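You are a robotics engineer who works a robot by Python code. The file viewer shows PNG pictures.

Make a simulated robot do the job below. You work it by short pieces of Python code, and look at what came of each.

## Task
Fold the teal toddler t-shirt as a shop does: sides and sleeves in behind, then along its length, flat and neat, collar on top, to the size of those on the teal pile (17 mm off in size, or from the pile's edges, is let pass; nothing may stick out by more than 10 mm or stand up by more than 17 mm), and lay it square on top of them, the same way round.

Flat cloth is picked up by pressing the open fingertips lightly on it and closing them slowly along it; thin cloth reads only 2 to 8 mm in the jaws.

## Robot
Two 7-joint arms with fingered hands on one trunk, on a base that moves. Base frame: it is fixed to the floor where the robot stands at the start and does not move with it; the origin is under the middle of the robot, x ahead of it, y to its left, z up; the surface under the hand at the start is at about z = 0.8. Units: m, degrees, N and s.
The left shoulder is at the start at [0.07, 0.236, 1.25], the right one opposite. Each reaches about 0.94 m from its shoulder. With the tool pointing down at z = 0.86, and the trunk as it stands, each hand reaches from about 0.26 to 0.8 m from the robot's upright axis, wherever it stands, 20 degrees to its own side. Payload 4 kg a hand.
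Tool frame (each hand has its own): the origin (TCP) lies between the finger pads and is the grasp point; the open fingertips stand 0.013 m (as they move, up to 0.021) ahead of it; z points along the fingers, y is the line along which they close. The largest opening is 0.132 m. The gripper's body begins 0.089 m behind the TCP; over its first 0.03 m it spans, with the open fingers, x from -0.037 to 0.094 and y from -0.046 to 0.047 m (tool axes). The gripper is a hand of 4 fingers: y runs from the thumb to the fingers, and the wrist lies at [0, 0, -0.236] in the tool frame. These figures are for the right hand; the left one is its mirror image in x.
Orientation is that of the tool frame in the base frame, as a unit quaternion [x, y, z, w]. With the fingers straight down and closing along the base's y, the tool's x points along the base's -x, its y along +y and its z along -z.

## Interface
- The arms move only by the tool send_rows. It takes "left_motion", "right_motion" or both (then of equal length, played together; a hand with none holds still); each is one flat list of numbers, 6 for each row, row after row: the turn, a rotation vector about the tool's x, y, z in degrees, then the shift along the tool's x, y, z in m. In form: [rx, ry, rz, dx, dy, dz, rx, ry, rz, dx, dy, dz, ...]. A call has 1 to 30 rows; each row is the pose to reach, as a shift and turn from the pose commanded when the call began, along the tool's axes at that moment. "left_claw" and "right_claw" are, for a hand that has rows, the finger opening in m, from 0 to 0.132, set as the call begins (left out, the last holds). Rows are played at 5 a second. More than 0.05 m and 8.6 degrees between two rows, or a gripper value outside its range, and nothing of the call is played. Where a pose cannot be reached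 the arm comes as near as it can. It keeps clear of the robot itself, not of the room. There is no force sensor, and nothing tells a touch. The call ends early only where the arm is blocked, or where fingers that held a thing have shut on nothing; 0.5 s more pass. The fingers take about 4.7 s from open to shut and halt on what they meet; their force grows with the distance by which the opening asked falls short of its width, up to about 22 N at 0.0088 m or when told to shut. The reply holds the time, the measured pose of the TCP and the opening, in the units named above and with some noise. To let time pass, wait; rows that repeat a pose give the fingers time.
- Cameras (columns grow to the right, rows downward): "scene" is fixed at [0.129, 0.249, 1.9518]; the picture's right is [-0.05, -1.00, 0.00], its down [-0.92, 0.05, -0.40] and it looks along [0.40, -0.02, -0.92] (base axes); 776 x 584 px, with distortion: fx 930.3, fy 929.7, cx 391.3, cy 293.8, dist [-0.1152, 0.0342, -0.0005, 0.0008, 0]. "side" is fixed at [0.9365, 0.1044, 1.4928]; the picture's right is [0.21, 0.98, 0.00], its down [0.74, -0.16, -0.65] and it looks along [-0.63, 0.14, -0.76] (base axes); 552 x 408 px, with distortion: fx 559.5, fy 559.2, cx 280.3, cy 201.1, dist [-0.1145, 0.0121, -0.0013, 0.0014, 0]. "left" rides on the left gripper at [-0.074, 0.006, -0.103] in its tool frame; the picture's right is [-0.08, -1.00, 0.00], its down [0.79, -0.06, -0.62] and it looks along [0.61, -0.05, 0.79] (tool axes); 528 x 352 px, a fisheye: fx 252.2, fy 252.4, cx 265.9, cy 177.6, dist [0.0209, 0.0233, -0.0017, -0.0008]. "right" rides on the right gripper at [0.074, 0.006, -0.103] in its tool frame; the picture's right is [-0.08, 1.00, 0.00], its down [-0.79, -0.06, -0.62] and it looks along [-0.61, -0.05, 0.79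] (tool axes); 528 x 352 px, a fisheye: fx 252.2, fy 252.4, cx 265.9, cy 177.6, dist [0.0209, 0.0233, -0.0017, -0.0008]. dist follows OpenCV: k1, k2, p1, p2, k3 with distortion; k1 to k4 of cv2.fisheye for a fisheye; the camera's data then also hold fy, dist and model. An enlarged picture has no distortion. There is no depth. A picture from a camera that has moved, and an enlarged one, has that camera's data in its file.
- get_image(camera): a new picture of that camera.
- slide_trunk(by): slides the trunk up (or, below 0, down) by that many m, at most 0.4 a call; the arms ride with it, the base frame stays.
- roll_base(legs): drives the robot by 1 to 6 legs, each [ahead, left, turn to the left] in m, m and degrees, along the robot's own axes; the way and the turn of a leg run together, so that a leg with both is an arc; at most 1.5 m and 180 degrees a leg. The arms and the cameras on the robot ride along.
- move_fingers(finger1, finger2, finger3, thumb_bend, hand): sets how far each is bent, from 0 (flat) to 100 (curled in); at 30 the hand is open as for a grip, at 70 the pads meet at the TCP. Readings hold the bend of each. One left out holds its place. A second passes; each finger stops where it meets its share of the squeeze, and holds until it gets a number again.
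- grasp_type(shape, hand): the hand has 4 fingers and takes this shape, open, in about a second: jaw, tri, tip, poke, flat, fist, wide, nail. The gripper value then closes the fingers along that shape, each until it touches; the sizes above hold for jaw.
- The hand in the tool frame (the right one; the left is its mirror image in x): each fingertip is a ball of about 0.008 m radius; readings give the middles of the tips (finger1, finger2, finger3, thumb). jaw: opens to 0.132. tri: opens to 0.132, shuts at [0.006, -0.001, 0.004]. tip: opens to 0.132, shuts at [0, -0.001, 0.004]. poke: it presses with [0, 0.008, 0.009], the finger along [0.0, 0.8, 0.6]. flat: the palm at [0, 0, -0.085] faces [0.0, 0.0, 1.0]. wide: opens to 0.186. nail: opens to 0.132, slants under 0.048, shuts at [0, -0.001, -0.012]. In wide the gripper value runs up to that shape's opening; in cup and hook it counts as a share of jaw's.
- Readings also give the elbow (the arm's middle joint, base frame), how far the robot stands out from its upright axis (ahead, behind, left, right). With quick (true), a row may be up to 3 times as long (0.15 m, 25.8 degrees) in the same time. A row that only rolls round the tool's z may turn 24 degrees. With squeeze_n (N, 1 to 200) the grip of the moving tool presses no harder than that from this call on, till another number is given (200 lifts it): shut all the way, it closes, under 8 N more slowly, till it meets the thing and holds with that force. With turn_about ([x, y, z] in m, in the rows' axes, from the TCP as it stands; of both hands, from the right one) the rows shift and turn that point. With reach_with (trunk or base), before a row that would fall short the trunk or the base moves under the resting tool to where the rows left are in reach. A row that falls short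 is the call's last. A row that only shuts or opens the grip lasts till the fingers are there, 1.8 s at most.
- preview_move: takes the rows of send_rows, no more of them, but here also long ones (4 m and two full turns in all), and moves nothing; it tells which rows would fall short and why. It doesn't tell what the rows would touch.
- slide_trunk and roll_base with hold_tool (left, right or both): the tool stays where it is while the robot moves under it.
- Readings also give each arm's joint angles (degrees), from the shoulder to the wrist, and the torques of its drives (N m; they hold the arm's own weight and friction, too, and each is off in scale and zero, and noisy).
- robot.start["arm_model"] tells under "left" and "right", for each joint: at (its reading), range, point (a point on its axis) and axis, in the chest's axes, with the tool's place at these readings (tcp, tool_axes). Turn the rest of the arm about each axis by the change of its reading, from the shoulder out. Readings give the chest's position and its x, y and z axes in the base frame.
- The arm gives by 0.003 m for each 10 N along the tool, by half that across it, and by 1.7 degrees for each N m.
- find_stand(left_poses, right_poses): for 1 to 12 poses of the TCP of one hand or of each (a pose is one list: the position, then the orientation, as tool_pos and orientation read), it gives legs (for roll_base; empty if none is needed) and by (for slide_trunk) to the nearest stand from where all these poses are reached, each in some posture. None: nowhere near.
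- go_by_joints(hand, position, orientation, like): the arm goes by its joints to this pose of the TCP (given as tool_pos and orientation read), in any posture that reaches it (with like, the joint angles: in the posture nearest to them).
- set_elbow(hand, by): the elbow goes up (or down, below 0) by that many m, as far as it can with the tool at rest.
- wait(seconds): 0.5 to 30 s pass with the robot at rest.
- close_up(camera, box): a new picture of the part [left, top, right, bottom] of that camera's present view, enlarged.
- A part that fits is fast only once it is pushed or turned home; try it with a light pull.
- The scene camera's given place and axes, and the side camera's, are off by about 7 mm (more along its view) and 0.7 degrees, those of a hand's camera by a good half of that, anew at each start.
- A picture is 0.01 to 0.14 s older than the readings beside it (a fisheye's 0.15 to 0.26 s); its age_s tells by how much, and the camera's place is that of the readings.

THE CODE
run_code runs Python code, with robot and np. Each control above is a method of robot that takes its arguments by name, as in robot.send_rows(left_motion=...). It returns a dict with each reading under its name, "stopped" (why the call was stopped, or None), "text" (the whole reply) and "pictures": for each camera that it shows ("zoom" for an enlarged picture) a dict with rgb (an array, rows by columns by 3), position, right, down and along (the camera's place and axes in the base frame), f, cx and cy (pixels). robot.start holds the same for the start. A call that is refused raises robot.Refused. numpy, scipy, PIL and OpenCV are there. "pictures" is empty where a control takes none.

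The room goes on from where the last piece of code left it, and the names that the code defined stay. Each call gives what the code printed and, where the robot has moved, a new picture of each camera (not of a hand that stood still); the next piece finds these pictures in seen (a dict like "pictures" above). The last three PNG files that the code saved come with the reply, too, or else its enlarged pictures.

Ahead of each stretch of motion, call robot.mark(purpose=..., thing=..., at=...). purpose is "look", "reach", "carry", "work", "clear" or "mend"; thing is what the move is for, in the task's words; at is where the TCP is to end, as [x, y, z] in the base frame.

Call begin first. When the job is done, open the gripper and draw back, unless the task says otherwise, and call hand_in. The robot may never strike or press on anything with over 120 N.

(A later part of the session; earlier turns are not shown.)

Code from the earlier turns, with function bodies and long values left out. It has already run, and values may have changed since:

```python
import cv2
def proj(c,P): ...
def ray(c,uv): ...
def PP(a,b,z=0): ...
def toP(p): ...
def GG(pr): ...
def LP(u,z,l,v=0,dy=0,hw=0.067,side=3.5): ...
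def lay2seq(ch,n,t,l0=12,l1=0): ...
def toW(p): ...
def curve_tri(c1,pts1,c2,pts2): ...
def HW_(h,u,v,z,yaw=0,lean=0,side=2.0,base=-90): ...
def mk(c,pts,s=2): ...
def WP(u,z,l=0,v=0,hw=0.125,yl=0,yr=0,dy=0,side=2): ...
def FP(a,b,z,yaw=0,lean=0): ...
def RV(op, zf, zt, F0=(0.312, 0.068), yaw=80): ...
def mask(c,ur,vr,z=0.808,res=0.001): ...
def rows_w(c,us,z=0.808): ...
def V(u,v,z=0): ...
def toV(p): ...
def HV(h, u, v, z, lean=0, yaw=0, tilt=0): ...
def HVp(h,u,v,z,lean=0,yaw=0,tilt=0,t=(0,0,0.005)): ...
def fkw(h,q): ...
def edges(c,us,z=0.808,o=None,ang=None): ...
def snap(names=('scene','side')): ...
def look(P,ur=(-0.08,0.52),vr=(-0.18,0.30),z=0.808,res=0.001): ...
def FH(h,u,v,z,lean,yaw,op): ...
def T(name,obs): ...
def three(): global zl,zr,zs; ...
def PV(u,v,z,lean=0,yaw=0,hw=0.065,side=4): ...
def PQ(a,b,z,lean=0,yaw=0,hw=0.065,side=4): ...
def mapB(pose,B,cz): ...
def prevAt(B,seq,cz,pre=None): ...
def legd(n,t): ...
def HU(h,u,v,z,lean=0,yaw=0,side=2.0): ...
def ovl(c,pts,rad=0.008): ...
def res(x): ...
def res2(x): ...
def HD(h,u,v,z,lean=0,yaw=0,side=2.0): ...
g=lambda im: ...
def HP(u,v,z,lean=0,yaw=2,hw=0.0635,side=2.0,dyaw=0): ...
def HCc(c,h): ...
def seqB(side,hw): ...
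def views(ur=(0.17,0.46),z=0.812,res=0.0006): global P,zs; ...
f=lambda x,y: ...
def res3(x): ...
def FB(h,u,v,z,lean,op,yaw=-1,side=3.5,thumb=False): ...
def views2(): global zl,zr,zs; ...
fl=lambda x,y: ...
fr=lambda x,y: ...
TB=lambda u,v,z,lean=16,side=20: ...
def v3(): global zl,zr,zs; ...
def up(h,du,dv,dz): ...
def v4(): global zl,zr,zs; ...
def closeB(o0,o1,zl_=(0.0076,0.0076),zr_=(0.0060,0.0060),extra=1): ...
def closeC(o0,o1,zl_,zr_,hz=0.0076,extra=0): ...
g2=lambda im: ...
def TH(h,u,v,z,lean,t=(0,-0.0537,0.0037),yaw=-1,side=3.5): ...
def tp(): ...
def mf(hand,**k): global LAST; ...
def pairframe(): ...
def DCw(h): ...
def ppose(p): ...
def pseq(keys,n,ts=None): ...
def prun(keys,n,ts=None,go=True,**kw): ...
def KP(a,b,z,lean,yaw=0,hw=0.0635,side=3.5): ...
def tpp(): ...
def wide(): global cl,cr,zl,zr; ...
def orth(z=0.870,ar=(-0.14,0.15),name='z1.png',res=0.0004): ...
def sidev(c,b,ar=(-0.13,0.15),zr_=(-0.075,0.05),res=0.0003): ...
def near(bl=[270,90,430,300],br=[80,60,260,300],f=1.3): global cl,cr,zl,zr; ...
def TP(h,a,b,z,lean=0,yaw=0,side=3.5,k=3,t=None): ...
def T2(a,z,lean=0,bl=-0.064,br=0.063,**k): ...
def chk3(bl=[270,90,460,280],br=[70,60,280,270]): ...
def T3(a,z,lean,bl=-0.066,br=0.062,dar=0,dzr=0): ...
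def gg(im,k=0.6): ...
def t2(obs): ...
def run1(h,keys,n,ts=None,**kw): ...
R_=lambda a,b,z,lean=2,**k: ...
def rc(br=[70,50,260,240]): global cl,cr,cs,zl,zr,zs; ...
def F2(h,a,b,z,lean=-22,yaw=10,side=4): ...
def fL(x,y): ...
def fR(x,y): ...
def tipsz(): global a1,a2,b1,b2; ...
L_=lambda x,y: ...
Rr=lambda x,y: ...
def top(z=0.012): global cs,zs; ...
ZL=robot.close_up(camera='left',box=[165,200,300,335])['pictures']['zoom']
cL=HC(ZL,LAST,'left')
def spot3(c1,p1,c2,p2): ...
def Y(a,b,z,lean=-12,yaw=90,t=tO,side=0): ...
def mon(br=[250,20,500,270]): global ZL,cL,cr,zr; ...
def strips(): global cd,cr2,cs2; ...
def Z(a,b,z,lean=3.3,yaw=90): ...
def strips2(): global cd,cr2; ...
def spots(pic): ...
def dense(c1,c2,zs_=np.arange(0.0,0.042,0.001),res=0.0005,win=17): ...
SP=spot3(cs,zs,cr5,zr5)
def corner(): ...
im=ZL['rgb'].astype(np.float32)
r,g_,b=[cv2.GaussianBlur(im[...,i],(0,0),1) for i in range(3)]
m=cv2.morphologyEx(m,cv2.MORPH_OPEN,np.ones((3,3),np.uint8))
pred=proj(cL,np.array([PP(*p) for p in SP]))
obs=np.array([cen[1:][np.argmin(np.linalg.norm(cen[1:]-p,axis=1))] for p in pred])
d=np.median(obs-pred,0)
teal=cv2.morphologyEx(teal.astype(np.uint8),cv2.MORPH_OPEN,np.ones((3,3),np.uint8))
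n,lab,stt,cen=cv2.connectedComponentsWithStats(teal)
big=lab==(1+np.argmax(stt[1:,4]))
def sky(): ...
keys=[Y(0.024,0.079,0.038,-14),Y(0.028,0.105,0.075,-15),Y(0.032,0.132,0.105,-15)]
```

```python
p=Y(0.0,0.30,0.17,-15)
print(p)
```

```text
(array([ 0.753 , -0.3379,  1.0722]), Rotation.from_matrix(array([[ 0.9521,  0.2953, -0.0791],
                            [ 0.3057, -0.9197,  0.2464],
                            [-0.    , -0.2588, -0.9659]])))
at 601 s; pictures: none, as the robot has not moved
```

```python
robot.mark(purpose='clear',thing='teal t-shirt',at=[float(v) for v in p[0]])
r=run1('right',[p],8)
if r is not None:
    try: print(r['text'][:900])
    except Exception as e: print(r)
top()
```

```text
t 603.6 stopped None
left [0.4656 0.2097 1.0244] err mm [-0.3  0.4 -0.4] deg [-0.2 -0.1  0. ] open 0.1321 q [111.1, 70.1, -124.5, 128.2, -72.6, -8.2, -15.3] 
    tq [8.48, -5.6, 5.89, -0.11, 0.12, -0.11, -0.06] bend [30.0, 30.0, 30.0, 28.0] tipz [0.0051 0.0048 0.0048 0.0044]
right [ 0.7528 -0.3376  1.0727] err mm [-0.2  0.3  0.5] deg [-0.2 -0.1 -0.1] open 0.1314 q [113.7, 55.4, -123.4, 108.3, -60.9, 17.4, -126.4] 
    tq [15.49, -3.12, 8.5, -0.75, 0.62, 0.25, 0.04] bend [30.0, 30.0, 30.0, 30.0] tipz [0.0045 0.0059 0.0048 0.0033]
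time_s: 603.6
left_tool_pos: [0.4656, 0.2097, 1.0244]
left_orientation: [0.897, -0.439, 0.021, -0.038]
left_opening: 0.1321
left_shape: jaw
left_bend: [30.0, 30.0, 30.0, 28.0]
left_fingertips: [[-0.0224, 0.0735, 0.0051], [0.0003, 0.0743, 0.0048], [0.0227, 0.0734, 0.0048], [-0.0001, -0.0757, 0.0044]]
left_joint angles: [111.1, 70.1, -124.5, 128.2, -72.6, -8.2, -15.3]
left_joint torques: [8.48, -5.6, 5.89, -0.11, 0.12, -0.11, -0.06]
left_elbow: [0.2149, 0.3421, 1.417]
right_tool_pos: [0.7528, -0.3376, 1.0727]
right_orientation: [0.98, 0.153, -0.02, -0.127]
right_opening: 0.1314
right_shape: jaw
right_bend: [30.0, 30.0, 30.0, 30.0]
right_fingertips: [[0.0231, 0.0742, 0.0045], [0.0001, 0.0738, 0.0059], [-0.0231, 0.0738, 0.0048], [-0.0004, -0.0759, 0.0033]]
right_joint angles: [113.7, 55.4, -123.4, 108.3, -60.9, 17.4, -126.4]
right_joint torques: [15.49, -3.12, 8.5, -0.75, 0.62, 0.25, 0.04]
r
at 604 s; pictures: scene, right, side, z1.png, z2.png
```

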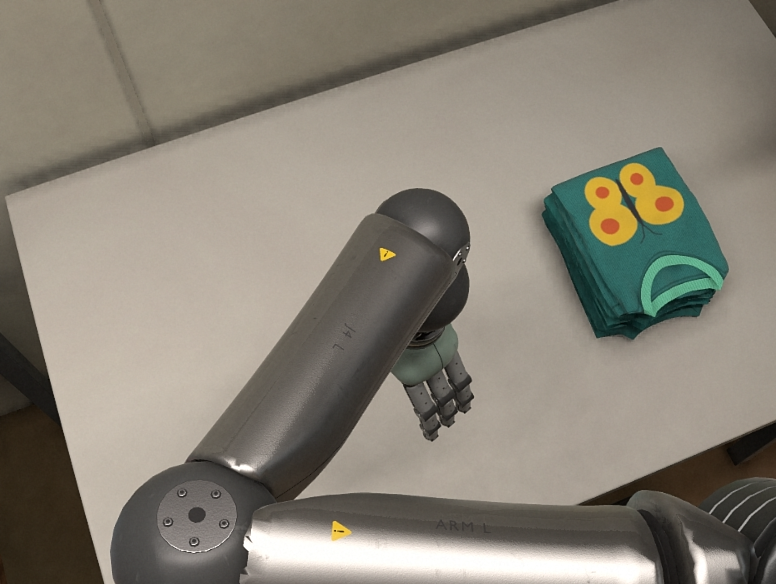

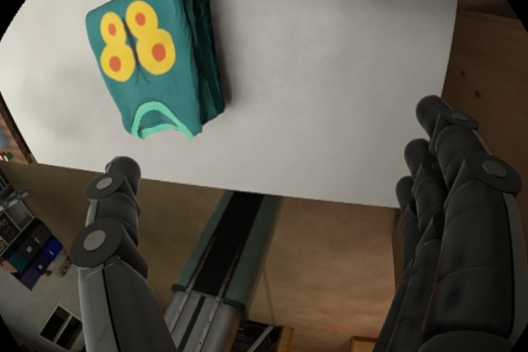

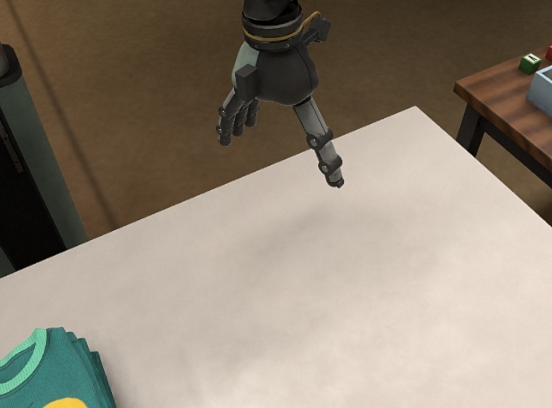

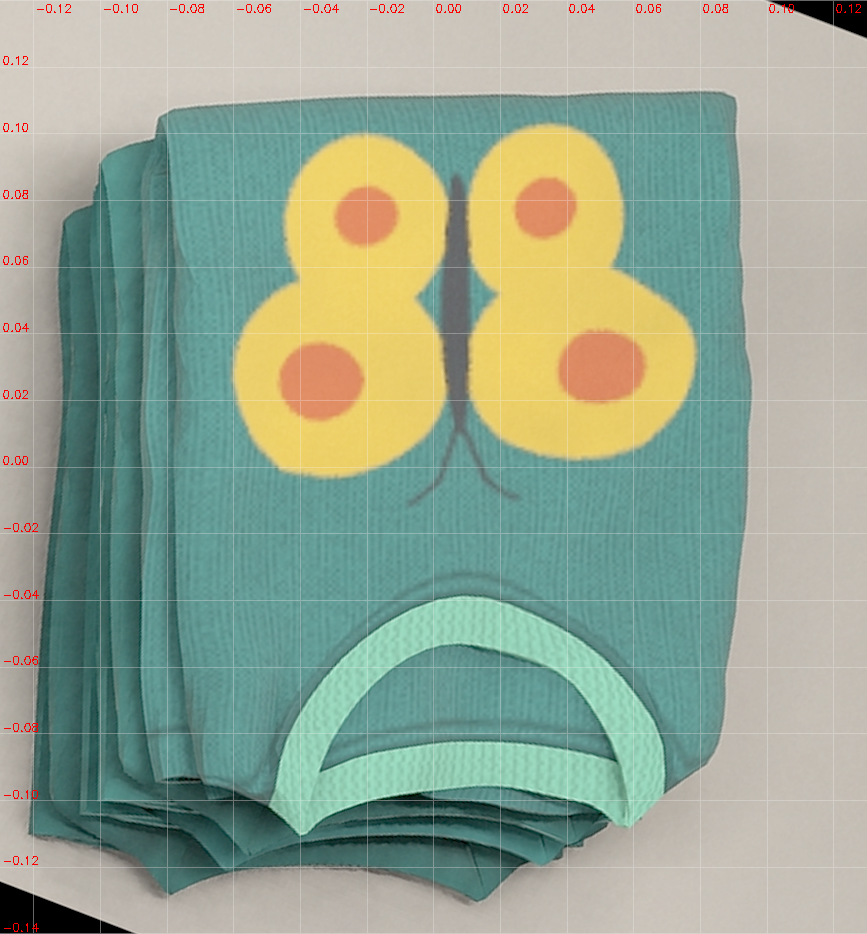

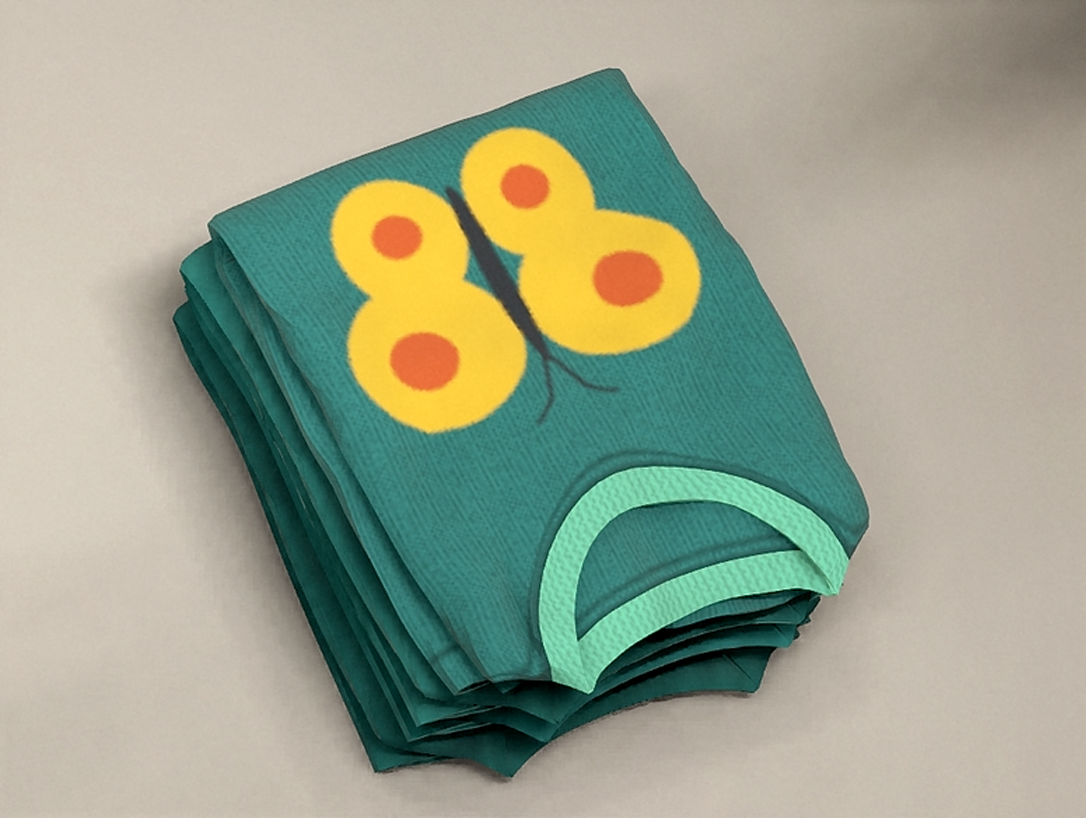

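Request:
hand_in()

```text
Handed in.
```

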